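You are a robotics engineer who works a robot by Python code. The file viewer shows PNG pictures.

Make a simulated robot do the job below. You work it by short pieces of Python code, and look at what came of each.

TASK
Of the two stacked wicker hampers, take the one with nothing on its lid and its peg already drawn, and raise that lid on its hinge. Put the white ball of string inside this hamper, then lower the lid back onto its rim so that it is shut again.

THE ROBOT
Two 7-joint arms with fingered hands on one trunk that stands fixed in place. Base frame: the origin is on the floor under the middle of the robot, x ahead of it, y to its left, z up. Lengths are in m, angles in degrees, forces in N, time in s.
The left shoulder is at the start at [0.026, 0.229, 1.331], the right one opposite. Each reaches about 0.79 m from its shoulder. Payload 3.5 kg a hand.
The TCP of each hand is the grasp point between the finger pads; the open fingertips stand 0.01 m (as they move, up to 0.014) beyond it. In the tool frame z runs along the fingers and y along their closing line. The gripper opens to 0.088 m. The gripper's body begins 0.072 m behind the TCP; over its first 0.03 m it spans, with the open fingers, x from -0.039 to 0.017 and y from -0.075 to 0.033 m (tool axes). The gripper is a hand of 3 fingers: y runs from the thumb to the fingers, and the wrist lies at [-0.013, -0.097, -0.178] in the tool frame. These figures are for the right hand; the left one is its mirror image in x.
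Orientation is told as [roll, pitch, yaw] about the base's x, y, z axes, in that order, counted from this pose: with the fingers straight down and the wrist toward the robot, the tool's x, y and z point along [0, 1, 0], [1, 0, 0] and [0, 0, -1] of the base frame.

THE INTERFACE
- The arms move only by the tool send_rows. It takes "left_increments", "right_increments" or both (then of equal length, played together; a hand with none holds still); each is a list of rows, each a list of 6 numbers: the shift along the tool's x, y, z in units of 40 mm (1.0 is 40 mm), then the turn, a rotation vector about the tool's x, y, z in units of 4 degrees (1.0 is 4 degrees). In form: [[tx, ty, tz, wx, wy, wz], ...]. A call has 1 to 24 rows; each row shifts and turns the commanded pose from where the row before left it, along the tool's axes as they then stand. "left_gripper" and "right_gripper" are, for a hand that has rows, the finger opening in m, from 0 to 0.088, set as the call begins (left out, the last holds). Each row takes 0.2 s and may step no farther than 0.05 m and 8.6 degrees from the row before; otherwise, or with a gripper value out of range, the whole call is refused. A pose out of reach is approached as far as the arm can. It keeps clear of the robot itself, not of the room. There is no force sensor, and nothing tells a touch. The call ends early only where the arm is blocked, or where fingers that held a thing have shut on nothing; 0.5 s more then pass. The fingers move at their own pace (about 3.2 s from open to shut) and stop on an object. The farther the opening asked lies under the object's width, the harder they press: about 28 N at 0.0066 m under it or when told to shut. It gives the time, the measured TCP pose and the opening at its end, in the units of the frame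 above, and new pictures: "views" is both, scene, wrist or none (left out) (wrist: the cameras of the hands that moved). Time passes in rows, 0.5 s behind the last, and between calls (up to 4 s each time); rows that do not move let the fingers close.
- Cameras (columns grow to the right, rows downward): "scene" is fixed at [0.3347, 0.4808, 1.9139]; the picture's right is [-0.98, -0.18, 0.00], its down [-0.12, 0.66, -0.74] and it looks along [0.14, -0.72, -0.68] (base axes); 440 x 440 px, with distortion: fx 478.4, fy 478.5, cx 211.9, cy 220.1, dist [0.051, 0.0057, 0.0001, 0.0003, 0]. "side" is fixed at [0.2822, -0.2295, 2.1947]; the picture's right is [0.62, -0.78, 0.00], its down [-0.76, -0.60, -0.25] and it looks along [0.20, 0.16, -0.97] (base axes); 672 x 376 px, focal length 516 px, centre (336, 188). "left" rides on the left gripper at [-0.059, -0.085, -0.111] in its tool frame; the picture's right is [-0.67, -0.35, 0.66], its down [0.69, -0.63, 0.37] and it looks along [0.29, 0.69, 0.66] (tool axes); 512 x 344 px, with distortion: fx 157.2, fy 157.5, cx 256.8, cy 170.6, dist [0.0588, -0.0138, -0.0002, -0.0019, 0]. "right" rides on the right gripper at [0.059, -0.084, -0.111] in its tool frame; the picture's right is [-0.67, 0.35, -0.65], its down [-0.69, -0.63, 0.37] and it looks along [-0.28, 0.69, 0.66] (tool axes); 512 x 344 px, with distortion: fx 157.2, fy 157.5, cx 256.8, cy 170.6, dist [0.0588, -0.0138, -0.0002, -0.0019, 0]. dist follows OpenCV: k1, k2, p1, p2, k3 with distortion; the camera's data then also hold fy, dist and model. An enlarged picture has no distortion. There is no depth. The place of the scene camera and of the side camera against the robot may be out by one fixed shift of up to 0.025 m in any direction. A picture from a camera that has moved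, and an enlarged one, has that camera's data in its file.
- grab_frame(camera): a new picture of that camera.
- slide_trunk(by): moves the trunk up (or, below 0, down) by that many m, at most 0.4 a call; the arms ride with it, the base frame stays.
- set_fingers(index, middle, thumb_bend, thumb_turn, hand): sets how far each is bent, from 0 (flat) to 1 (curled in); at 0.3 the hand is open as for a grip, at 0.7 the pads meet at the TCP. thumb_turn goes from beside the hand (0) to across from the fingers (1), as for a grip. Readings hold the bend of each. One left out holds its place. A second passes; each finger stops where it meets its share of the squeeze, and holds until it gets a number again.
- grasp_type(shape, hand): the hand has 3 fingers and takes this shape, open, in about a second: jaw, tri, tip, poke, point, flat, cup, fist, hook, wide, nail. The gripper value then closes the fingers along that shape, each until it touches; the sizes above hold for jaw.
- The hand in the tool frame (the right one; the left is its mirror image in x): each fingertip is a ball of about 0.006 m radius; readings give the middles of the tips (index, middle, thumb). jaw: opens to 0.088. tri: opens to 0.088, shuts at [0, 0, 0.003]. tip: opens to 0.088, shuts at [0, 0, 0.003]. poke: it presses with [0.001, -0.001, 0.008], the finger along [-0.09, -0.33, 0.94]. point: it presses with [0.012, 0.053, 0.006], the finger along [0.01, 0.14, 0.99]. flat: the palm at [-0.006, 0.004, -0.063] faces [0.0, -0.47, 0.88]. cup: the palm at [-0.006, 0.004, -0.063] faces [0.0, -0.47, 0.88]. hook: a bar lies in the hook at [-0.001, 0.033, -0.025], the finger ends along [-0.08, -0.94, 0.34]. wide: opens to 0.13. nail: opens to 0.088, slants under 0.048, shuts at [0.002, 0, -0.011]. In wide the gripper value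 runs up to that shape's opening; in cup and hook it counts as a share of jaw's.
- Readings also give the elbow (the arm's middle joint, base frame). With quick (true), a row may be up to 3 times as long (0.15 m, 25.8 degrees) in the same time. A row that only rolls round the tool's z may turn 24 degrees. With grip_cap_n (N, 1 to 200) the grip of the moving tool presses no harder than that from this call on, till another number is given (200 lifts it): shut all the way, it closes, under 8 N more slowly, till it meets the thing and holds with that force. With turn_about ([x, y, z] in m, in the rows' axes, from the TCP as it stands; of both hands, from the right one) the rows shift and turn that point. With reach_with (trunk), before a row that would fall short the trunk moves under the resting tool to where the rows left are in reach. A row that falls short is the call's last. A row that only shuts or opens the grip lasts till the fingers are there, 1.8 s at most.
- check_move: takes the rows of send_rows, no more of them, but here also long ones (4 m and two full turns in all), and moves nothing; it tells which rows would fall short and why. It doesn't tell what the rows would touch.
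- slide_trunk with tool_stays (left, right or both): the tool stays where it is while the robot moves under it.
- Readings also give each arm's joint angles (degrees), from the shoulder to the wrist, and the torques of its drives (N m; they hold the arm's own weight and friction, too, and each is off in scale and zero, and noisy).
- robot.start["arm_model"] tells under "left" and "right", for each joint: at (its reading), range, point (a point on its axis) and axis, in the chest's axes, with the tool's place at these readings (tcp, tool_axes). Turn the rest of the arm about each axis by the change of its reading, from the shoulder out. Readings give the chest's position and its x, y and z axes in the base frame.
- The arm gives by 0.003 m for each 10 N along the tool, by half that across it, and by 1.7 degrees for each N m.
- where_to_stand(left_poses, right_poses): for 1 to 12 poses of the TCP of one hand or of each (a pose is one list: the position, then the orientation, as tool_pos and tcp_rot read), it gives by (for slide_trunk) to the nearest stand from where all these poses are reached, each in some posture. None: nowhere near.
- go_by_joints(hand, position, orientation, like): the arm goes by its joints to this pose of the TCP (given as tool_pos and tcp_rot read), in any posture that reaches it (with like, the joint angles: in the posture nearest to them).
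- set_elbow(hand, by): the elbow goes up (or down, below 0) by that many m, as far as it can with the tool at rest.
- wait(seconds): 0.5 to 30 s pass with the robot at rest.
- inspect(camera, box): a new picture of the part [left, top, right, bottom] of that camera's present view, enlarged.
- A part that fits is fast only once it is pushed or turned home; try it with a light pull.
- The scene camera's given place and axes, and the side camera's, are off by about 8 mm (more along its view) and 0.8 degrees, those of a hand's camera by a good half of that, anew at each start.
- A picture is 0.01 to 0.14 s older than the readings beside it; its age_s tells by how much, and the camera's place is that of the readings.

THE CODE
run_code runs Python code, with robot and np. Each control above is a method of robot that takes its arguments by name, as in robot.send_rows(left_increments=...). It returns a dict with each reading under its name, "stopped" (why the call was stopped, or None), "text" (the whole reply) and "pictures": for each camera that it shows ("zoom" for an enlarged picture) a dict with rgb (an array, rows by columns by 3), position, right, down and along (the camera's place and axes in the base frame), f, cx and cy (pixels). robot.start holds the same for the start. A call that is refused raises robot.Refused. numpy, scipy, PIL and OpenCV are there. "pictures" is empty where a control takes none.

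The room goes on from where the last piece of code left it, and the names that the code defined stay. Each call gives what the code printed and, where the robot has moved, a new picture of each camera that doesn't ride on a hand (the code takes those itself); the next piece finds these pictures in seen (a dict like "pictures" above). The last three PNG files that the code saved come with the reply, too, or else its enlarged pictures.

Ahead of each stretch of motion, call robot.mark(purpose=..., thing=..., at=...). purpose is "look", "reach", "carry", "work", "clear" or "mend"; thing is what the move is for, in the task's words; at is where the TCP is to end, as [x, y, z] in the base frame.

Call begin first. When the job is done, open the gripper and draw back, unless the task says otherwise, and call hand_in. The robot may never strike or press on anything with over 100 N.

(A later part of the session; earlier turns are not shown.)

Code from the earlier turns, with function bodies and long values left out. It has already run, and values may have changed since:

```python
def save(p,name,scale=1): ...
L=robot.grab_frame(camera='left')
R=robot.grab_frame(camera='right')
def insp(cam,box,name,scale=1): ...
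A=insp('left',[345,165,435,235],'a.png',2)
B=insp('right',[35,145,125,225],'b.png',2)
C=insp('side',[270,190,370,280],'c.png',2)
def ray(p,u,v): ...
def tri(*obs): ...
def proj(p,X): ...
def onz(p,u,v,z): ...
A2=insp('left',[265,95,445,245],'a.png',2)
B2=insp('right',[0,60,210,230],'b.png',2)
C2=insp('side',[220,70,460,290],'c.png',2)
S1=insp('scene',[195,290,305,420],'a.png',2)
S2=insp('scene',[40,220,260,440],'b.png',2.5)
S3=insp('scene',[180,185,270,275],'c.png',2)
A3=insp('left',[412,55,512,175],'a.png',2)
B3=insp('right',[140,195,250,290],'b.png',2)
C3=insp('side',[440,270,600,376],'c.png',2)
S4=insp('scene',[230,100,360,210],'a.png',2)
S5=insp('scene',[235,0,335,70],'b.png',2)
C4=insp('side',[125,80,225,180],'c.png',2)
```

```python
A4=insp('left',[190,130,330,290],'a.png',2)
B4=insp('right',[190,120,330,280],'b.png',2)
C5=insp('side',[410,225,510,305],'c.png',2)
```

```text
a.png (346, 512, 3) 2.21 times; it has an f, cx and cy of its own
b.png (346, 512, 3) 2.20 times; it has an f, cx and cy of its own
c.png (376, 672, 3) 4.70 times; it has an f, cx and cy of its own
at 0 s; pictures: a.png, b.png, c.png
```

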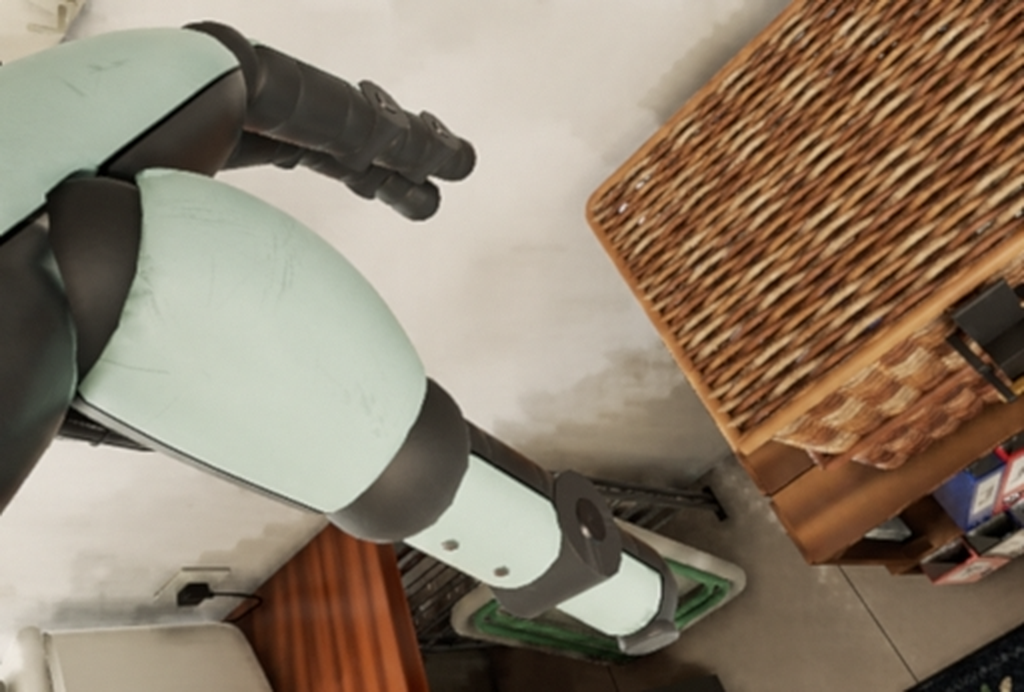

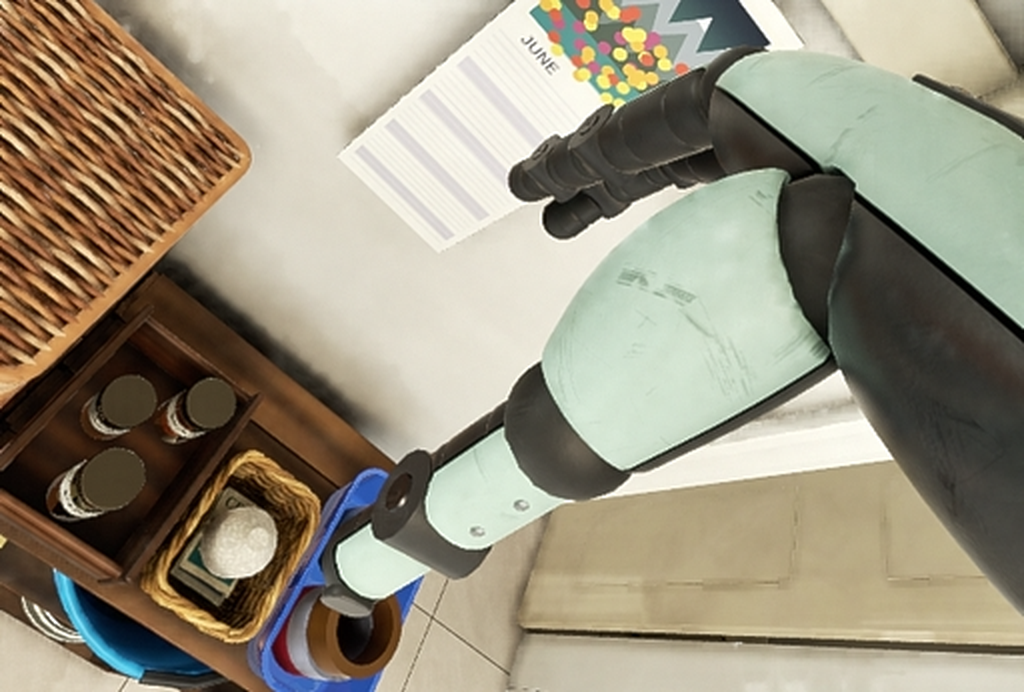

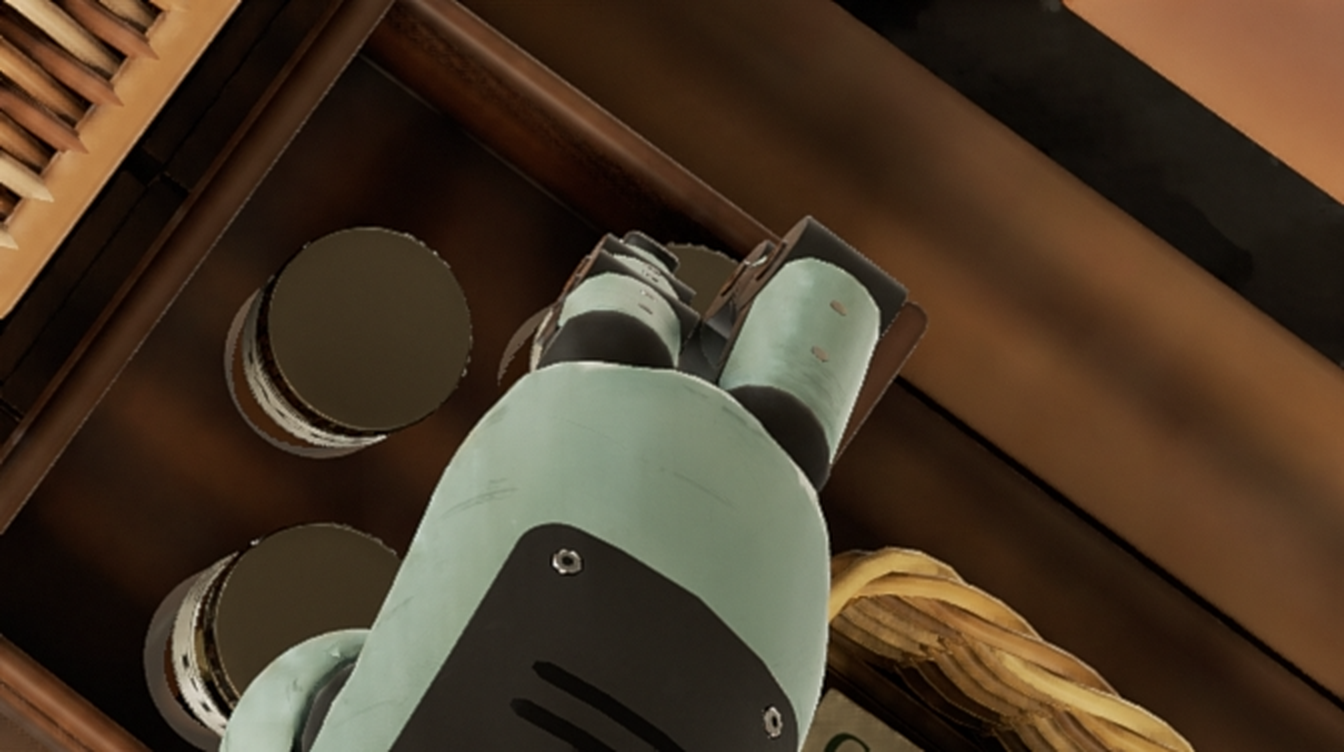

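```python
from scipy.spatial.transform import Rotation as Rot
from scipy.optimize import least_squares
R0=np.array([[0,1,0],[1,0,0],[0,0,-1.]]).T
def Rof(rpy): return Rot.from_euler('xyz',rpy,degrees=True).as_matrix()@R0
def rpyof(Rm): return Rot.from_matrix(Rm@R0.T).as_euler('xyz',degrees=True)
st=robot.start
def tipw(s,h,i): return np.array(s[h+'_tool_pos'])+Rof(s[h+'_tcp_rot'])@np.array(s[h+'_fingertips'][i])
for p in (A,A2,A3,A4): p['cam']='left'
for p in (B,B2,B3,B4): p['cam']='right'
for p in (C,C2,C3,C4,C5): p['cam']='side'
for p in (S1,S2,S3,S4,S5): p['cam']='scene'
S0=st['pictures']['scene'];S0['cam']='scene'
def o(p,u,v,s=2): return (p,(u+0.5)/s-0.5,(v+0.5)/s-0.5)
PT={
'ptL':[o(A,250,365),o(B,332,137),o(C,467,137),o(S1,308,313)],
'ptR':[o(A,368,287),o(B,472,225),o(C,590,232),o(S1,326,200)],
'toR':[o(A,472,410),o(B,432,369),o(C,564,351),o(S1,376,387)],
'toL':[o(A,360,484),o(B,307,290),o(C,450,264)],
'tiR':[o(A,423,368),o(B,493,330),o(C,608,293)],
'tiL':[o(A,320,440),o(B,367,254),o(C,490,213)],
'peg':[o(A,803,225),o(B,672,570),o(C,822,603),o(S1,457,115)],
'ball':[o(A3,829,283),o(B3,554,362),o(C3,442,379),o(S3,446,513)],
'blue':[o(A3,901,53),o(C3,943,462),o(S3,267,207)],
'brown':[o(B3,741,519),o(C3,833,705),o(S3,567,142)],
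'j1':[o(A3,631,502),o(B3,306,259)],
'j2':[o(A3,458,395),o(B3,474,131)],
'j3':[o(B3,333,128),o(C5,370,328)],
'calL':[o(B4,337,156),o(C2,1215,279)],
'calR':[o(A3,23,190),o(B4,440,252),o(S0,100,219,1)],
'lidFL':[o(A2,333,641),o(C2,312,289),o(S2,828,1040,2.5)],
'spike':[o(A3,497,521),o(S3,555,678)],
}
KN=[(tipw(st,'left',1),o(S4,152,634)),(tipw(st,'left',2),o(S4,752,655)),(tipw(st,'right',0),o(S5,165,460)),(tipw(st,'right',2),o(S5,698,481)),
(tipw(st,'left',0),o(C4,970,312)),(tipw(st,'left',0),o(A4,455,160)),(tipw(st,'left',1),o(A4,419,199)),(tipw(st,'right',0),o(B4,529,180)),(tipw(st,'right',1),o(B4,563,219))]
cams=['left','right','side','scene']
def corr(p,e):
    M=np.array([p['right'],p['down'],p['along']]).T
    q=dict(p); q['position']=p['position']+M@e[:3]; M2=M@Rot.from_rotvec(e[3:]).as_matrix()
    q['right'],q['down'],q['along']=M2.T; return q
def BA(verbose=True):
    names=list(PT); X0=np.array([tri(*PT[n])[0] for n in names])
    def res(x):
        E={c:x[6*i:6*i+6] for i,c in enumerate(cams)};X=x[27:].reshape(-1,3);sh=x[24:27];r=list(sh/0.012)
        for c in cams:
            if c in('left','right'): r+=list(E[c][:3]/0.003)+list(E[c][3:]/np.radians(0.35))
            else:
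                p=st['pictures'][c];M=np.array([p['right'],p['down'],p['along']])
                r+=list((E[c][:3]-M@sh)/0.008)+list(E[c][3:]/np.radians(0.6))
        for n,Xi in zip(names,X):
            for p,u,v in PT[n]: r+=list((proj(corr(p,E[p['cam']]),Xi)-[u,v])/max(1.0,p['f']*0.001))
        for Xi,(p,u,v) in KN:
            d=np.linalg.norm(Xi-p['position']); r+=list((proj(corr(p,E[p['cam']]),Xi)-[u,v])/(p['f']*0.0012/d))
        return np.array(r)
    s=least_squares(res,np.r_[np.zeros(27),X0.ravel()],loss='soft_l1',x_scale=0.01)
    E={c:s.x[6*i:6*i+6] for i,c in enumerate(cams)}
    if verbose:
        print('cost',s.cost,len(s.fun),'shift',s.x[24:27])
        for c in cams: print(c,E[c][:3],np.degrees(E[c][3:]))
        for n in names: print(n,*tri(*[(corr(p,E[p['cam']]),u,v) for p,u,v in PT[n]]))
        print(s.fun[-2*len(KN):])
    return E
E=BA()
def cc(p): return corr(p,E[p['cam']])
def T(*obs): return tri(*[(cc(p),u,v) for p,u,v in obs])
def Z(ob,z): return onz(cc(ob[0]),ob[1],ob[2],z)
```

```text
cost 122.15741716226712 147 shift [ 0.0082  0.0207 -0.002 ]
left [0.0038 0.0001 0.003 ] [ 0.7241 -0.2157 -0.1378]
right [ 0.0026  0.0039 -0.0011] [-0.2696 -0.2117  0.0265]
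side [-0.0109 -0.015   0.0097] [-0.3319 -0.0809  0.6789]
scene [-0.0197  0.0159 -0.0203] [ 0.2635 -0.0766  0.0052]
ptL [ 0.413  -0.0036  1.1593] [0.002, 0.0007, 0.0002, 0.0014]
ptR [ 0.4133 -0.0412  1.1588] [0.0002, 0.001, 0.0006, 0.0007]
toR [ 0.395  -0.0419  1.069 ] [0.0003, 0.0004, 0.0004, 0.0002]
toL [ 0.3952 -0.0032  1.0675] [0.0009, 0.0006, 0.0004]
tiR [ 0.4135 -0.0413  1.0666] [0.0011, 0.0, 0.0011]
tiL [ 0.4112 -0.004   1.0718] [0.0005, 0.0008, 0.0006]
peg [ 0.3831 -0.1358  1.0828] [0.0008, 0.0007, 0.0004, 0.0003]
ball [ 0.4988 -0.4915  0.9302] [0.0013, 0.0014, 0.0008, 0.0005]
blue [ 0.5837 -0.6446  0.9085] [0.0006, 0.0009, 0.0005]
brown [ 0.4847 -0.6435  0.9533] [0.0038, 0.0033, 0.0006]
j1 [ 0.4548 -0.3229  0.9826] [0.0006, 0.0006]
j2 [ 0.5729 -0.3574  0.9487] [0.0002, 0.0002]
j3 [ 0.5407 -0.2965  0.8987] [0.0007, 0.0007]
calL [ 0.7676 -0.2657  1.1541] [0.0005, 0.0005]
calR [ 0.8531 -0.3888  1.0502] [0.0642, 0.06, 0.0248]
lidFL [0.4236 0.17   1.1528] [0.0003, 0.0012, 0.001]
spike [ 0.4311 -0.2152  1.154 ] [0.0009, 0.0009]
[-0.3437 -0.307  -0.2115  0.2915 -0.3986 -0.2911  1.1749  0.4552  0.0956  0.0555 -0.0219 -0.0276  0.2499  0.1654  0.7092  0.6388 -0.3147 -0.3341]
at 0 s; pictures: none, as the robot has not moved
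```

```python
PT['calL']=[o(B4,337,156),o(C2,1215,279),o(A3,23,190),o(S0,100,219,1)]
PT.pop('calR')
E=BA()
zl=1.157
for n,ob in dict(BL_s=o(S2,48,865,2.5),BR_s=o(S2,385,120,2.5),BR_s2=o(S2,430,100,2.5),FR_s=o(S2,996,210,2.5),FRs2=o(S2,950,165,2.5),FL_s=o(S2,842,1020,2.5),Lb_s=o(S2,90,908,2.5),
   BL_a=o(A2,166,380),BR_a=o(A2,500,67),BL_b=o(B2,470,62),BR_b=o(B2,825,385),Fm_a=o(A,430,208),Fm_b=o(B,600,282),Fm_c=o(C,760,320),Fm_s=o(S1,258,420)).items(): print(n,Z(ob,zl),Z(ob,1.15))
Lf=L['pictures']['left'];Lf['cam']='left';Rf=R['pictures']['right'];Rf['cam']='right'
A5=insp('left',[220,0,400,110],'a.png',2)
B5=insp('right',[200,10,340,140],'b.png',2)
S6=insp('scene',[0,0,220,230],'c.png',2)
A5['cam']='left';B5['cam']='right';S6['cam']='scene'
```

```text
cost 31.802192375065616 145 shift [ 0.0074  0.0204 -0.0018]
left [ 0.0023 -0.001   0.009 ] [ 0.3984  0.0697 -0.333 ]
right [ 0.0024  0.0043 -0.0012] [-0.1563 -0.1307  0.0786]
side [-0.0114 -0.0141  0.0102] [-0.2275 -0.0348  0.6042]
scene [-0.0184  0.0149 -0.0214] [ 0.1847 -0.22    0.118 ]
ptL [ 0.4141 -0.003   1.1585] [0.002, 0.0008, 0.0001, 0.0014]
ptR [ 0.4145 -0.0406  1.1579] [0.0002, 0.0009, 0.0008, 0.0007]
toR [ 0.3964 -0.0414  1.0678] [0.0004, 0.0003, 0.0003, 0.0003]
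toL [ 0.3964 -0.0027  1.0665] [0.0006, 0.0005, 0.0003]
tiR [ 0.4148 -0.0408  1.0653] [0.0012, 0.0001, 0.0011]
tiL [ 0.4124 -0.0035  1.0706] [0.0003, 0.0006, 0.0006]
peg [ 0.3846 -0.1353  1.0815] [0.0005, 0.0005, 0.0005, 0.0003]
ball [ 0.5012 -0.4916  0.9279] [0.0011, 0.001, 0.0006, 0.0005]
blue [ 0.5864 -0.6443  0.9065] [0.0011, 0.001, 0.0005]
brown [ 0.487  -0.6441  0.9511] [0.0043, 0.0037, 0.0007]
j1 [ 0.4572 -0.3233  0.9787] [0.0004, 0.0004]
j2 [ 0.5768 -0.3585  0.9419] [0.0004, 0.0004]
j3 [ 0.5426 -0.2962  0.8981] [0.0005, 0.0005]
calL [ 0.7666 -0.2652  1.1597] [0.0015, 0.0001, 0.002, 0.0007]
lidFL [0.4246 0.1704 1.1511] [0.0003, 0.0011, 0.0013]
spike [ 0.4323 -0.2123  1.1558] [0.0007, 0.0007]
[-0.4313 -0.165  -0.4114  0.2656 -0.3592 -0.3408  1.1794  0.1715  0.0881  0.1103  0.1902 -0.1541  0.1443  0.2879  0.6205  0.5754 -0.409  -0.4064]
BL_s [0.6959 0.1631 1.157 ] [0.6991 0.1599 1.15  ]
BR_s [ 0.7012 -0.1975  1.157 ] [ 0.7044 -0.204   1.15  ]
BR_s2 [ 0.6854 -0.2133  1.157 ] [ 0.6885 -0.22    1.15  ]
FR_s [ 0.4247 -0.1932  1.157 ] [ 0.4255 -0.1997  1.15  ]
FRs2 [ 0.4484 -0.216   1.157 ] [ 0.4494 -0.2227  1.15  ]
FL_s [0.4221 0.1657 1.157 ] [0.4228 0.1626 1.15  ]
Lb_s [0.6756 0.1748 1.157 ] [0.6786 0.1717 1.15  ]
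BL_a [0.6941 0.1652 1.157 ] [0.6999 0.1673 1.15  ]
BR_a [ 0.6922 -0.2116  1.157 ] [ 0.6979 -0.2145  1.15  ]
BL_b [0.6923 0.1662 1.157 ] [0.6973 0.1711 1.15  ]
BR_b [ 0.6948 -0.2067  1.157 ] [ 0.6999 -0.2065  1.15  ]
Fm_a [ 0.4218 -0.067   1.157 ] [ 0.424 -0.068  1.15 ]
Fm_b [ 0.4223 -0.0706  1.157 ] [ 0.4239 -0.0687  1.15  ]
Fm_c [ 0.4227 -0.0872  1.157 ] [ 0.4236 -0.0864  1.15  ]
Fm_s [0.4208 0.0321 1.157 ] [0.4215 0.0277 1.15  ]
a.png (346, 512, 3) 2.94 times; it has an f, cx and cy of its own
b.png (346, 512, 3) 2.80 times; it has an f, cx and cy of its own
c.png (440, 440, 3) 1.93 times; it has an f, cx and cy of its own
at 0 s; pictures: a.png, b.png, c.png
```

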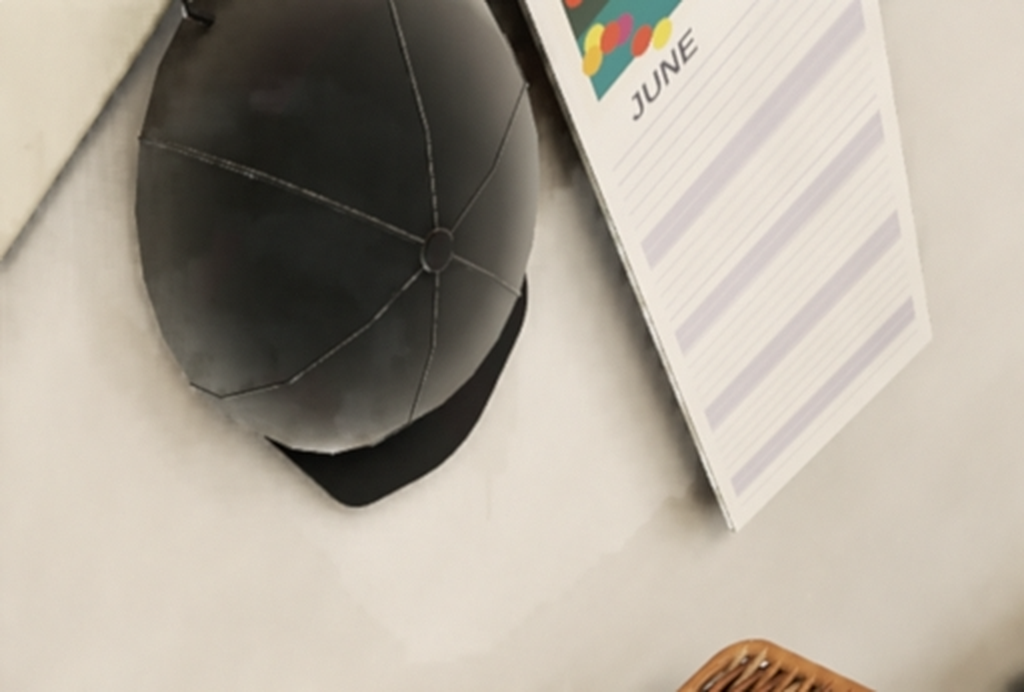

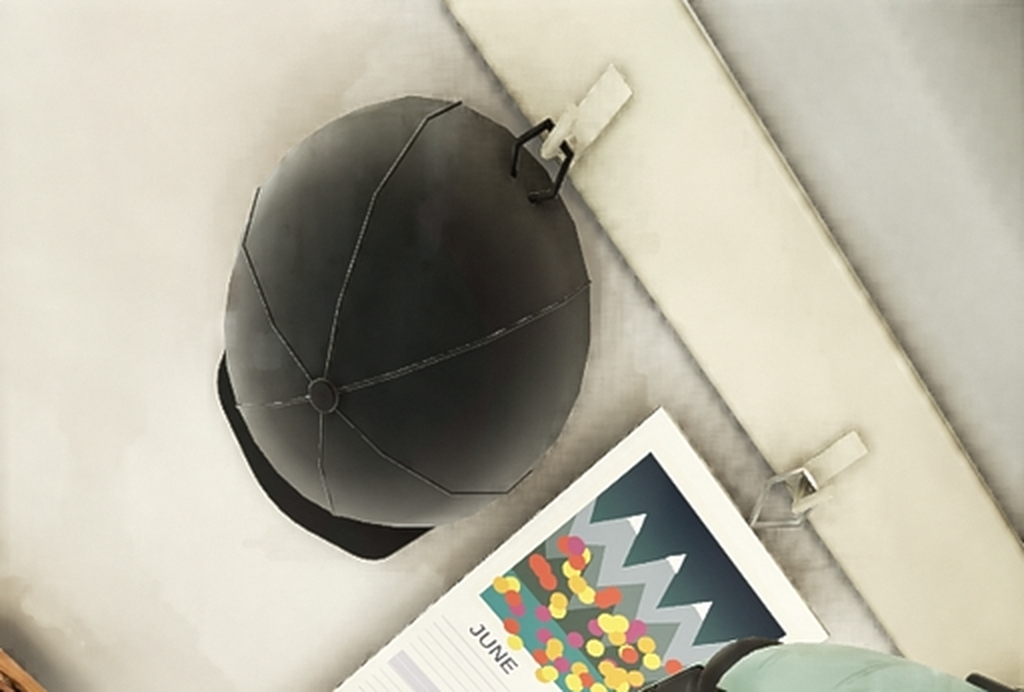

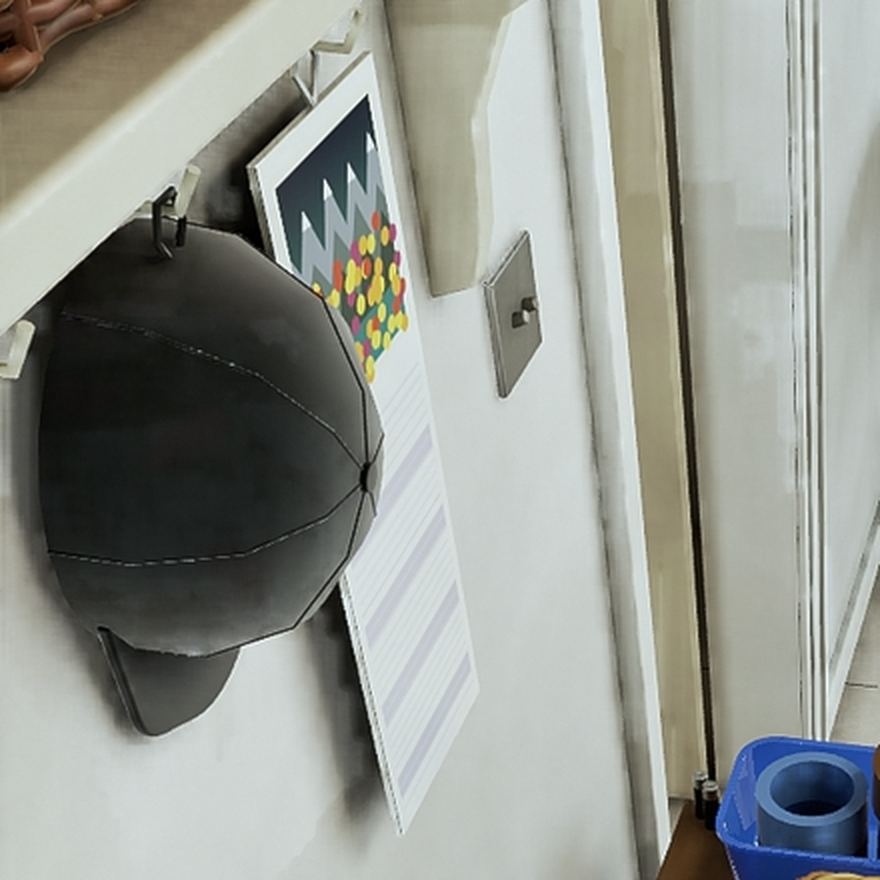

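```python
PT['capb']=[o(A5,438,250),o(B5,322,395),o(S6,367,477),o(C2,1127,25)]
PT['calR']=[o(A5,932,338),o(B4,440,252),o(S6,479,690)]
PT['calpic']=[o(A5,598,101),o(B5,479,594)]
PT['calpic2']=[o(B5,651,453),o(S6,276,189)]
E=BA()
print('brim',T(o(A5,440,465),o(B5,275,505),o(S6,200,715)))
bt=T(*PT['ball'])[0]
# ball size
for p,a,b in ((S3,(330,590),(560,600)),(C3,(302,380),(520,385)),(C3,(410,273),(410,488)),(B3,(520,307),(520,430))):
    r1=ray(cc(p),*o(p,*a)[1:]);r2=ray(cc(p),*o(p,*b)[1:]);d=np.linalg.norm(bt-[0,0,.035]-r1[0]);print(d*np.arccos(r1[1]@r2[1]))
print('packet corners',T(o(B3,503,274),o(C3,368,200)),T(o(A3,949,358),o(B3,503,459),o(C3,392,541),o(S3,584,647)))
print('basket corners',T(o(A3,780,203),o(B3,655,305),o(C3,665,290),o(S3,250,435)),T(o(B3,520,530),o(C3,430,668),o(S3,710,505)),T(o(A3,580,345),o(B3,535,220),o(C3,400,105)),T(o(A3,890,465),o(B3,375,440),o(S3,680,750)))
print('tray',T(o(A3,880,490),o(B3,328,433),o(S3,708,783)),T(o(A3,443,333),o(B3,556,120),o(C5,915,315)))
```

```text
cost 34.784710478886765 167 shift [ 0.0065  0.0211 -0.0036]
left [ 0.0012 -0.0011  0.0128] [ 0.2959  0.2457 -0.4476]
right [ 0.0029  0.0045 -0.0004] [-0.0688 -0.2159  0.1995]
side [-0.0136 -0.0128  0.0156] [-0.1211  0.0573  0.6442]
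scene [-0.0185  0.015  -0.0213] [ 0.2062 -0.2362  0.1824]
ptL [ 0.4147 -0.0025  1.1597] [0.0021, 0.0007, 0.0001, 0.0014]
ptR [ 0.4151 -0.0399  1.1592] [0.0004, 0.0009, 0.0009, 0.0007]
toR [ 0.3971 -0.0406  1.0694] [0.0004, 0.0003, 0.0004, 0.0002]
toL [ 0.3969 -0.0023  1.069 ] [0.0005, 0.0004, 0.0002]
tiR [ 0.4153 -0.0401  1.0676] [0.0013, 0.0001, 0.0012]
tiL [ 0.4129 -0.0031  1.073 ] [0.0003, 0.0005, 0.0007]
peg [ 0.3853 -0.1342  1.0833] [0.0003, 0.0003, 0.0003, 0.0001]
ball [ 0.5011 -0.4881  0.932 ] [0.0013, 0.001, 0.0005, 0.0005]
blue [ 0.5857 -0.6394  0.9113] [0.0012, 0.0014, 0.0006]
brown [ 0.4867 -0.6391  0.9556] [0.0044, 0.0037, 0.0008]
j1 [ 0.4577 -0.3213  0.9812] [0.0003, 0.0003]
j2 [ 0.5767 -0.3564  0.9443] [0.0004, 0.0004]
j3 [ 0.5425 -0.294   0.9017] [0.0004, 0.0004]
calL [ 0.7656 -0.2635  1.1611] [0.0011, 0.0008, 0.0011, 0.0007]
lidFL [0.4253 0.1702 1.1511] [0.0004, 0.001, 0.0013]
spike [ 0.4326 -0.2097  1.159 ] [0.0006, 0.0006]
capb [ 0.6844 -0.1532  1.4877] [0.0007, 0.0004, 0.0002, 0.0009]
calR [ 0.7649 -0.4114  1.1628] [0.0008, 0.0007, 0.0002]
calpic [ 0.763  -0.2759  1.4361] [0.0002, 0.0002]
calpic2 [ 0.7641 -0.2771  1.561 ] [0.0001, 0.0001]
[-0.2688 -0.1238 -0.2074  0.2132 -0.3727 -0.2576  1.1884  0.1453 -0.0238 -0.5058  0.5207 -0.4284  0.2603  0.1926  0.4974  0.5546 -0.4808 -0.4029]
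brim (array([ 0.8002, -0.1479,  1.3429]), [0.005, 0.0037, 0.0029])
0.07044904830194289
0.07118300376852352
0.07071607227392102
0.07258267262922612
packet corners (array([ 0.5544, -0.4556,  0.8288]), [0.0001, 0.0001]) (array([ 0.4601, -0.5242,  0.8438]), [0.0005, 0.0012, 0.0009, 0.0013])
basket corners (array([ 0.5708, -0.5391,  0.906 ]), [0.0092, 0.003, 0.0052, 0.0015]) (array([ 0.4258, -0.5428,  0.8942]), [0.0038, 0.0029, 0.001]) (array([ 0.5727, -0.434 ,  0.8992]), [0.0009, 0.0004, 0.0012]) (array([ 0.4207, -0.4279,  0.9045]), [0.0021, 0.001, 0.0013])
tray (array([ 0.4093, -0.4   ,  0.9246]), [0.001, 0.0014, 0.0011]) (array([ 0.6283, -0.4028,  0.9154]), [0.0007, 0.0018, 0.0013])
at 0 s; pictures: none, as the robot has not moved
```

```python
def insp(cam,box,name,scale=2):
    z=robot.inspect(camera=cam,box=[int(b) for b in box]); p=z['pictures']['zoom']; p['cam']=cam; save(p,name,scale); return p
S7=insp('scene',[35,365,110,440],'a.png')
S8=insp('scene',[165,365,240,440],'b.png')
B6=insp('right',[95,180,175,235],'c.png')
```

```text
at 0 s; pictures: a.png, b.png, c.png
```

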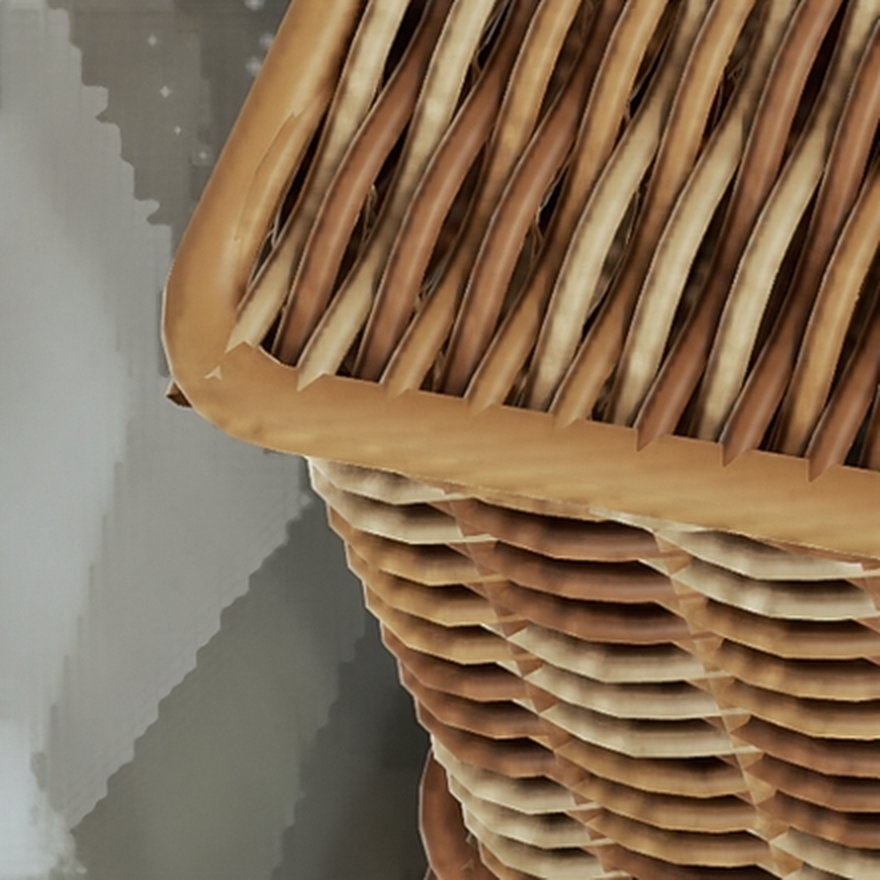

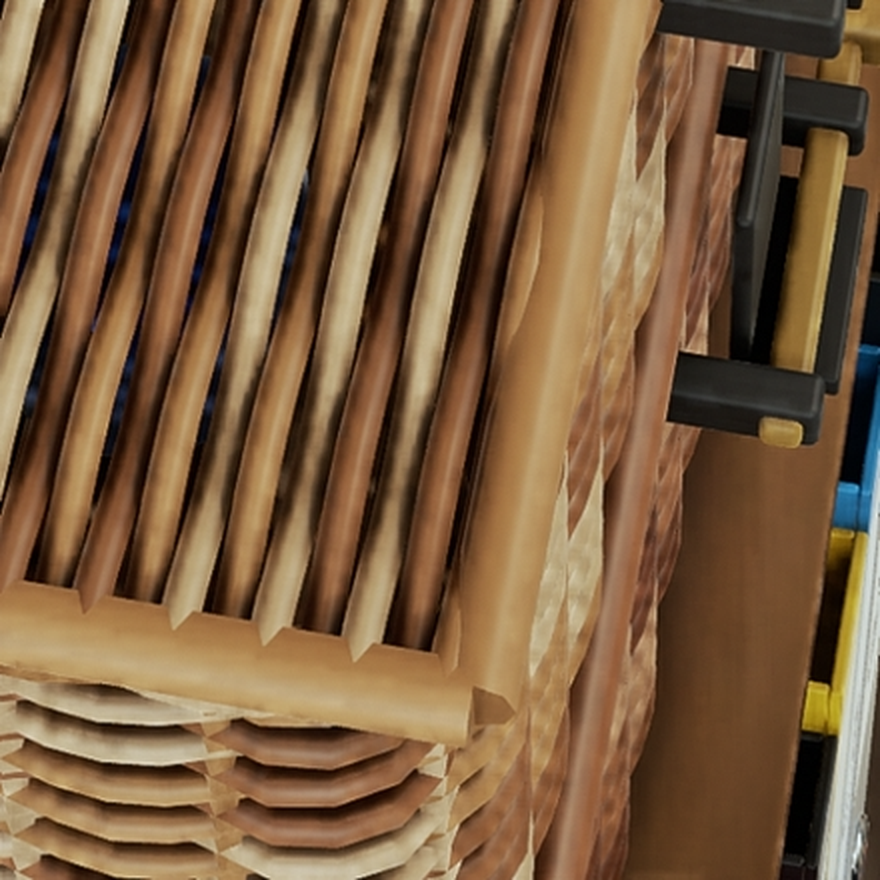

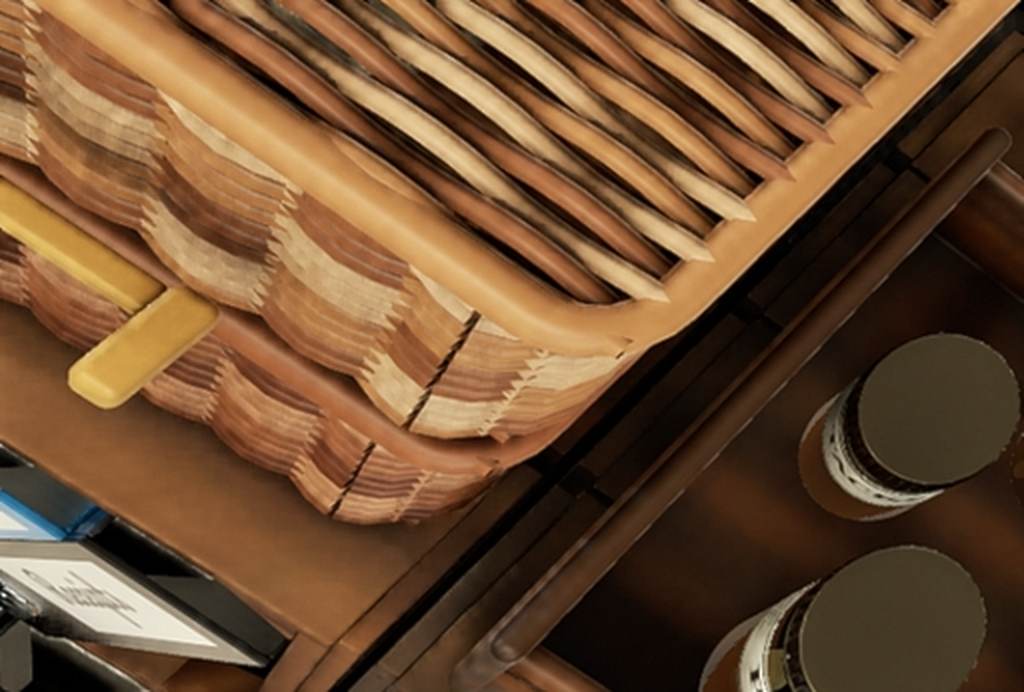

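```python
print('low peg',T(o(A,628,452),o(B,512,541),o(C,655,520),o(S1,415,515)))
print('low spike',T(o(A,858,73),o(B6,497,461)),'up spike',T(o(B6,631,341),o(A3,497,521),o(S3,555,678)))
print('BL spike',Z(o(S7,167,393),1.152),Z(o(S7,167,393),1.157))
print('rod tips',[T(o(B6,*a),o(S3,*b),o(A3,*c),o(C,*d)) for a,b,c,d in (((668,300),(495,671),(458,502),(1227,553)),((713,261),(438,661),(429,488),(1259,513)),((756,220),(383,652),(399,475),(1291,470)))])
print('rod tips L',[T(o(S8,*a),o(C4,*b),o(B2,*c)) for a,b,c in (((357,660),(1172,499),(33,160)),((268,644),(1202,465),(65,153)),((176,628),(1232,432),(97,147)))])
cur={h:(np.array(st[h+'_tool_pos']),Rof(st[h+'_tcp_rot'])) for h in('left','right')}
def rows_from(p,Rm,poses):
    out=[]
    for q,Q in poses:
        out.append(list(np.r_[Rm.T@(q-p)/0.04,np.degrees(Rot.from_matrix(Rm.T@Q).as_rotvec())/4]));p,Rm=q,Q
    return [[float(x) for x in r] for r in out]
H=np.array([0.695,-0.021,1.148]);tab=np.array([0.402,-0.021,1.067])
def Ry(a): return Rot.from_euler('y',a,degrees=True).as_matrix()
def arc(th,p0=None): return H+Ry(th)@((tab if p0 is None else p0)-H)
for pit in (-90,-80,-70,-60,-50):
  for yaw in (0,-15):
    R_=Rof([0,pit,yaw])
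    ps=[(arc(t),Ry(t*0.7)@R_) for t in (0,20,40,60,75)]
    ps=[(tab-0.04*R_[:,2],R_)]+ps
    r=robot.where_to_stand(left_poses=[list(map(float,np.r_[p,rpyof(Q)])) for p,Q in ps])
    print(pit,yaw,r['text'],'|',robot.check_move(left_increments=rows_from(*cur['left'],ps))['text'])
```

```text
low peg (array([ 0.3859, -0.0731,  0.9499]), [0.0009, 0.0006, 0.0009, 0.0013])
low spike (array([ 0.4327, -0.2039,  0.9902]), [0.002, 0.002]) up spike (array([ 0.4332, -0.209 ,  1.1602]), [0.0018, 0.0015, 0.0003])
BL spike [0.6943 0.1684 1.152 ] [0.692  0.1707 1.157 ]
rod tips [(array([ 0.4465, -0.2081,  1.1612]), [0.0003, 0.0003, 0.0006, 0.0001]), (array([ 0.459 , -0.2086,  1.161 ]), [0.0003, 0.0004, 0.0003, 0.0003]), (array([ 0.4717, -0.2084,  1.1614]), [0.0003, 0.0003, 0.0006, 0.0002])]
rod tips L [(array([0.4445, 0.1669, 1.1608]), [0.0007, 0.0008, 0.0002]), (array([0.4571, 0.1669, 1.1606]), [0.0009, 0.001, 0.0002]), (array([0.47  , 0.1667, 1.1599]), [0.0007, 0.0008, 0.0003])]
solution.py:74: UserWarning: Gimbal lock detected. Setting third angle to zero since it is not possible to uniquely determine all angles.
-90 0 by: 0.0 | left hand would fall short: row 1, 2, 3, 4 (row 1: joint 4 at its end (1 is at the shoulder); short by 0.27 m and 46.0 degrees; another posture of the arm reaches the last pose; with reach_with the robot looks for a place from which the rows are in reach)
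left fingertips at the last pose, as now bent (base frame): [[0.58, -0.024, 1.438], [0.582, -0.01, 1.438], [0.501, -0.019, 1.378]]
-90 -15 by: 0.0 | left hand would fall short: row 1, 2, 3, 4, 5 (row 1: joint 4, 5 at its end (1 is at the shoulder); short by 0.303 m and 53.0 degrees; another posture of the arm reaches the last pose; with reach_with the robot looks for a place from which the rows are in reach)
left fingertips at the last pose, as now bent (base frame): [[0.579, -0.024, 1.439], [0.583, -0.011, 1.436], [0.501, -0.019, 1.378]]
-80 0 by: 0.0 | left hand would fall short: row 1, 2, 3, 4 (row 1: the arm would meet the robot's body; short by 0.185 m and 29.0 degrees; another posture of the arm reaches the last pose; with reach_with the robot looks for a place from which the rows are in reach)
left fingertips at the last pose, as now bent (base frame): [[0.585, -0.024, 1.431], [0.586, -0.01, 1.43], [0.496, -0.019, 1.386]]
-80 -15 by: 0.0 | left hand would fall short: row 1, 2, 3, 4, 5 (row 1: joint 4, 5 at its end (1 is at the shoulder); short by 0.282 m and 45.0 degrees; another posture of the arm reaches the last pose; with reach_with the robot looks for a place from which the rows are in reach)
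left fingertips at the last pose, as now bent (base frame): [[0.583, -0.026, 1.432], [0.587, -0.013, 1.429], [0.496, -0.017, 1.385]]
-70 0 by: 0.0 | left hand would fall short: row 1, 2, 3, 4 (row 1: the arm would meet the robot's body; short by 0.159 m and 22.0 degrees; another posture of the arm reaches the last pose; with reach_with the robot looks for a place from which the rows are in reach)
left fingertips at the last pose, as now bent (base frame): [[0.587, -0.024, 1.423], [0.589, -0.01, 1.422], [0.493, -0.019, 1.394]]
-70 -15 by: 0.0 | left hand would fall short: row 1, 2, 3, 4, 5 (row 1: joint 4, 5 at its end (1 is at the shoulder); short by 0.261 m and 36.0 degrees; another posture of the arm reaches the last pose; with reach_with the robot looks for a place from which the rows are in reach)
left fingertips at the last pose, as now bent (base frame): [[0.586, -0.028, 1.424], [0.59, -0.015, 1.421], [0.493, -0.015, 1.393]]
-60 0 by: 0.0 | left hand would fall short: row 1, 2, 3 (row 1: the arm would meet the robot's body; short by 0.134 m and 16.0 degrees; another posture of the arm reaches the last pose; with reach_with the robot looks for a place from which the rows are in reach)
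left fingertips at the last pose, as now bent (base frame): [[0.589, -0.024, 1.414], [0.59, -0.01, 1.413], [0.491, -0.019, 1.402]]
-60 -15 by: 0.0 | left hand would fall short: row 1, 2, 3, 4 (row 1: joint 4, 5 at its end (1 is at the shoulder); short by 0.233 m and 29.0 degrees; another posture of the arm reaches the last pose; with reach_with the robot looks for a place from which the rows are in reach)
left fingertips at the last pose, as now bent (base frame): [[0.588, -0.03, 1.416], [0.591, -0.017, 1.412], [0.491, -0.012, 1.401]]
-50 0 by: 0.0 | left hand would fall short: row 1, 2, 3 (row 1: the arm would meet the robot's body; short by 0.105 m and 10.0 degrees; another posture of the arm reaches the last pose; with reach_with the robot looks for a place from which the rows are in reach)
left fingertips at the last pose, as now bent (base frame): [[0.589, -0.024, 1.406], [0.59, -0.01, 1.405], [0.49, -0.019, 1.411]]
-50 -15 by: 0.0 | left hand would fall short: row 1, 2, 3, 4 (row 1: joint 1, 4 at its end (1 is at the shoulder); short by 0.175 m and 19.0 degrees; another posture of the arm reaches the last pose; with reach_with the robot looks for a place from which the rows are in reach)
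left fingertips at the last pose, as now bent (base frame): [[0.588, -0.032, 1.408], [0.591, -0.019, 1.404], [0.491, -0.011, 1.41]]
at 0 s; pictures: scene, side
```

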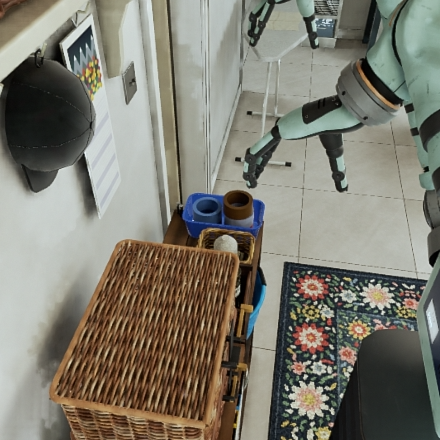

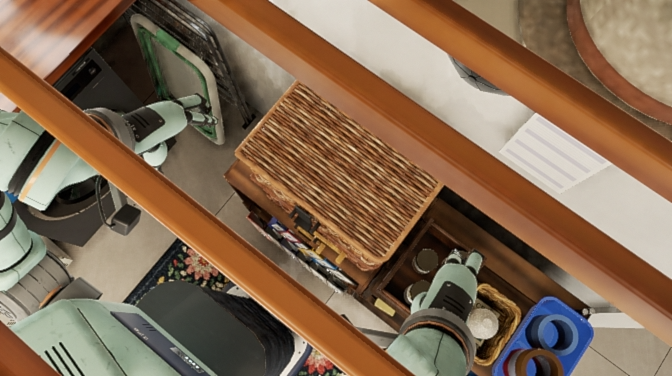

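```python
import warnings; warnings.filterwarnings('ignore')
AM=st['arm_model']
chest=(np.array(st['chest position']),np.array(st['chest axes']).T)
def rv(a,t):
    K=np.array([[0,-a[2],a[1]],[a[2],0,-a[0]],[-a[1],a[0],0]]);return np.eye(3)+np.sin(t)*K+(1-np.cos(t))*K@K
MD={h:dict(at=np.array(m['at']),P=np.array(m['point']),Ax=np.array([np.array(a)/np.linalg.norm(a) for a in m['axis']]),tcp=np.array(m['tcp']),TA=np.array(m['tool_axes']).T,rng=np.array(m['range'])) for h,m in AM.items()}
def fk(h,q,ch=None):
    m=MD[h];cp,cR=ch or chest;Rm=cR.copy();t=cp.copy();ps=[];ax=[]
    for i in range(7):
        ps.append(Rm@m['P'][i]+t);ax.append(Rm@m['Ax'][i])
        Ri=rv(m['Ax'][i],np.radians(q[i]-m['at'][i]));t=t+Rm@(m['P'][i]-Ri@m['P'][i]);Rm=Rm@Ri
    return Rm@m['tcp']+t,Rm@m['TA'],np.array(ps),np.array(ax)
def ik(h,p,Rm,q0,ch=None,it=60):
    q=np.array(q0,float);m=MD[h]
    for _ in range(it):
        x,Q,ps,ax=fk(h,q,ch);e=np.r_[p-x,0.3*Rot.from_matrix(Rm@Q.T).as_rotvec()]
        if np.linalg.norm(e)<2e-4: break
        J=np.vstack([np.cross(ax,x-ps).T,0.3*ax.T])
        for k in range(2):
            dq=np.degrees(J.T@np.linalg.solve(J@J.T+1e-4*np.eye(6),e))
            lim=((q<=m['rng'][:,0]+1e-6)&(dq<0))|((q>=m['rng'][:,1]-1e-6)&(dq>0))
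            if not lim.any(): break
            J[:,lim]=0
        dq*=min(1,20/max(1e-9,abs(dq).max()))
        q=np.clip(q+dq,m['rng'][:,0],m['rng'][:,1])
    return q,np.linalg.norm(e)
for h in('left','right'):
    x,Q,ps,ax=fk(h,st[h+'_joint angles']);print(x,st[h+'_tool_pos']);print(ps)
rng=np.random.default_rng(0)
def sols(h,p,Rm,n=40,ch=None):
    out=[]
    for _ in range(n):
        q,e=ik(h,p,Rm,rng.uniform(MD[h]['rng'][:,0],MD[h]['rng'][:,1]),ch)
        if e<1e-3: out.append(q)
    return sorted(out,key=lambda q:fk(h,q,ch)[2][3][2])
for q in sols('left',tab,Rof([0,-60,0])): print(q.round(0),fk('left',q)[2][[3,5]].ravel())
```

```text
[0.3335 0.069  1.5808] [0.336, 0.0664, 1.5831]
[[0.0155 0.1739 1.2965]
 [0.0253 0.2302 1.3323]
 [0.0606 0.2603 1.4097]
 [0.1485 0.3037 1.5986]
 [0.1832 0.2435 1.6648]
 [0.2363 0.0817 1.7585]
 [0.2695 0.0817 1.7146]]
[ 0.3759 -0.2737  1.5982] [0.3788, -0.2752, 1.601]
[[ 0.0155 -0.1721  1.2965]
 [ 0.0278 -0.2288  1.3308]
 [ 0.059  -0.2872  1.3922]
 [ 0.1424 -0.4014  1.5512]
 [ 0.1901 -0.3815  1.6321]
 [ 0.279  -0.286   1.7761]
 [ 0.3121 -0.2862  1.7322]]
[  1.  -1. -53. 110. -67. -62.  85.] [ 0.0311  0.2119  0.9958  0.1994 -0.0083  1.0721]
[-16. -16. -43. 110. -89. -35.  78.] [-0.0412  0.139   1.0172  0.1994 -0.0083  1.072 ]
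[ -18.  -18.  -42.  109.   70.   31. -117.] [-0.0499  0.1264  1.0239  0.1994 -0.0083  1.0719]
[ -22.  -22.  -41.  109. -101.  -25.   80.] [-0.0604  0.1087  1.0347  0.1994 -0.0083  1.072 ]
[ -22.  -22.  -41.  109.   66.   25. -112.] [-0.0609  0.1078  1.0353  0.1994 -0.0083  1.072 ]
[ -23.  -22.  -41.  109. -103.  -24.   81.] [-0.0619  0.1059  1.0365  0.1994 -0.0083  1.0721]
[ -23.  -23.  -40.  109.   64.   24. -111.] [-0.0629  0.104   1.0378  0.1994 -0.0083  1.072 ]
[ -23.  -23.  -40.  109. -104.  -23.   81.] [-0.0632  0.1034  1.0382  0.1994 -0.0083  1.072 ]
[  31.   15.  -74.  111.   82.  107. -135.] [ 0.1804  0.2768  1.0415  0.1994 -0.0083  1.072 ]
[  60.   17.  -97.  112.   21. -151.  161.] [ 0.2873  0.256   1.1428  0.1994 -0.0083  1.072 ]
[  62.   17.  -99.  111.   28. -156.  168.] [ 0.2938  0.2507  1.153   0.1994 -0.0083  1.072 ]
at 0 s; pictures: none, as the robot has not moved
```

```python
def chk(h,ps):
    r=robot.check_move(**{h+'_increments':rows_from(*cur[h],ps)}); return r
r=chk('left',[(np.array([0.45,0.1,1.35]),Rof([0,-30,0]))]);print({k:v for k,v in r.items()})
for pit in (-80,-65,-50):
  for yaw in (0,-20):
   for via in ([0.47,0.12,1.35],[0.42,0.25,1.35]):
    R_=Rof([0,pit,yaw])
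    ps=[(np.array(via),Rof([0,pit*0.6,0])),(np.array([0.38,via[1]/2,1.15]),R_),(tab-0.03*R_[:,2],R_)]+[(arc(t),Ry(t*0.7)@R_) for t in (0,20,40,60,75)]
    print(pit,yaw,via,chk('left',ps)['text'].split('\n')[0][:200])
```

```text
{'stopped': None, 'text': 'every row is in reach\nleft fingertips at the last pose, as now bent (base frame): [[0.493, 0.097, 1.372], [0.494, 0.111, 1.372], [0.407, 0.102, 1.323]]', 'every row is in reach': '', 'left fingertips at the last pose, as now bent (base frame)': [[0.493, 0.097, 1.372], [0.494, 0.111, 1.372], [0.407, 0.102, 1.323]], 'pictures': {}}
-80 0 [0.47, 0.12, 1.35] left hand would fall short: row 1, 2, 3, 4, 5, 6 (row 1: joint 5 at its end (1 is at the shoulder); short by 0.019 m and 3.0 degrees; another posture of the arm reaches the last pose; with reach_with 
-80 0 [0.42, 0.25, 1.35] left hand would fall short: row 1, 2, 3, 4, 5, 6, 7 (row 1: joint 4 at its end (1 is at the shoulder); short by 0.065 m and 10.0 degrees; another posture of the arm reaches the last pose; with reach_w
-80 -20 [0.47, 0.12, 1.35] left hand would fall short: row 1, 2, 3, 4, 5, 6, 7 (row 1: joint 5 at its end (1 is at the shoulder); short by 0.019 m and 3.0 degrees; another posture of the arm reaches the last pose; with reach_wi
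-80 -20 [0.42, 0.25, 1.35] left hand would fall short: row 1, 2, 3, 4, 5, 6, 7 (row 1: joint 4 at its end (1 is at the shoulder); short by 0.065 m and 10.0 degrees; another posture of the arm reaches the last pose; with reach_w
-65 0 [0.47, 0.12, 1.35] left hand would fall short: row 2, 3, 4, 5, 6 (row 2: joint 3, 5 at its end (1 is at the shoulder); short by 0.203 m and 24.0 degrees; another posture of the arm reaches the last pose; with reach_with
-65 0 [0.42, 0.25, 1.35] left hand would fall short: row 2, 3, 4, 5, 6, 7 (row 2: joint 4, 5 at its end (1 is at the shoulder); short by 0.24 m and 26.0 degrees; another posture of the arm reaches the last pose; with reach_wi
-65 -20 [0.47, 0.12, 1.35] left hand would fall short: row 2, 3, 4, 5, 6 (row 2: joint 5 at its end (1 is at the shoulder); short by 0.213 m and 31.0 degrees; another posture of the arm reaches the last pose; with reach_with th
-65 -20 [0.42, 0.25, 1.35] left hand would fall short: row 2, 3, 4, 5, 6, 7 (row 2: joint 4, 5 at its end (1 is at the shoulder); short by 0.24 m and 33.0 degrees; another posture of the arm reaches the last pose; with reach_wi
-50 0 [0.47, 0.12, 1.35] left hand would fall short: row 2, 3, 4, 5 (row 2: joint 3, 5 at its end (1 is at the shoulder); short by 0.142 m and 13.0 degrees; another posture of the arm reaches the last pose; with reach_with th
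-50 0 [0.42, 0.25, 1.35] left hand would fall short: row 2, 3, 4, 5, 6 (row 2: joint 4 at its end (1 is at the shoulder); short by 0.223 m and 19.0 degrees; another posture of the arm reaches the last pose; with reach_with th
-50 -20 [0.47, 0.12, 1.35] left hand would fall short: row 2, 3, 4, 5, 6 (row 2: joint 5 at its end (1 is at the shoulder); short by 0.17 m and 21.0 degrees; another posture of the arm reaches the last pose; with reach_with the
-50 -20 [0.42, 0.25, 1.35] left hand would fall short: row 2, 3, 4, 5, 6 (row 2: joint 4, 5 at its end (1 is at the shoulder); short by 0.205 m and 25.0 degrees; another posture of the arm reaches the last pose; with reach_with
at 0 s; pictures: scene, side
```

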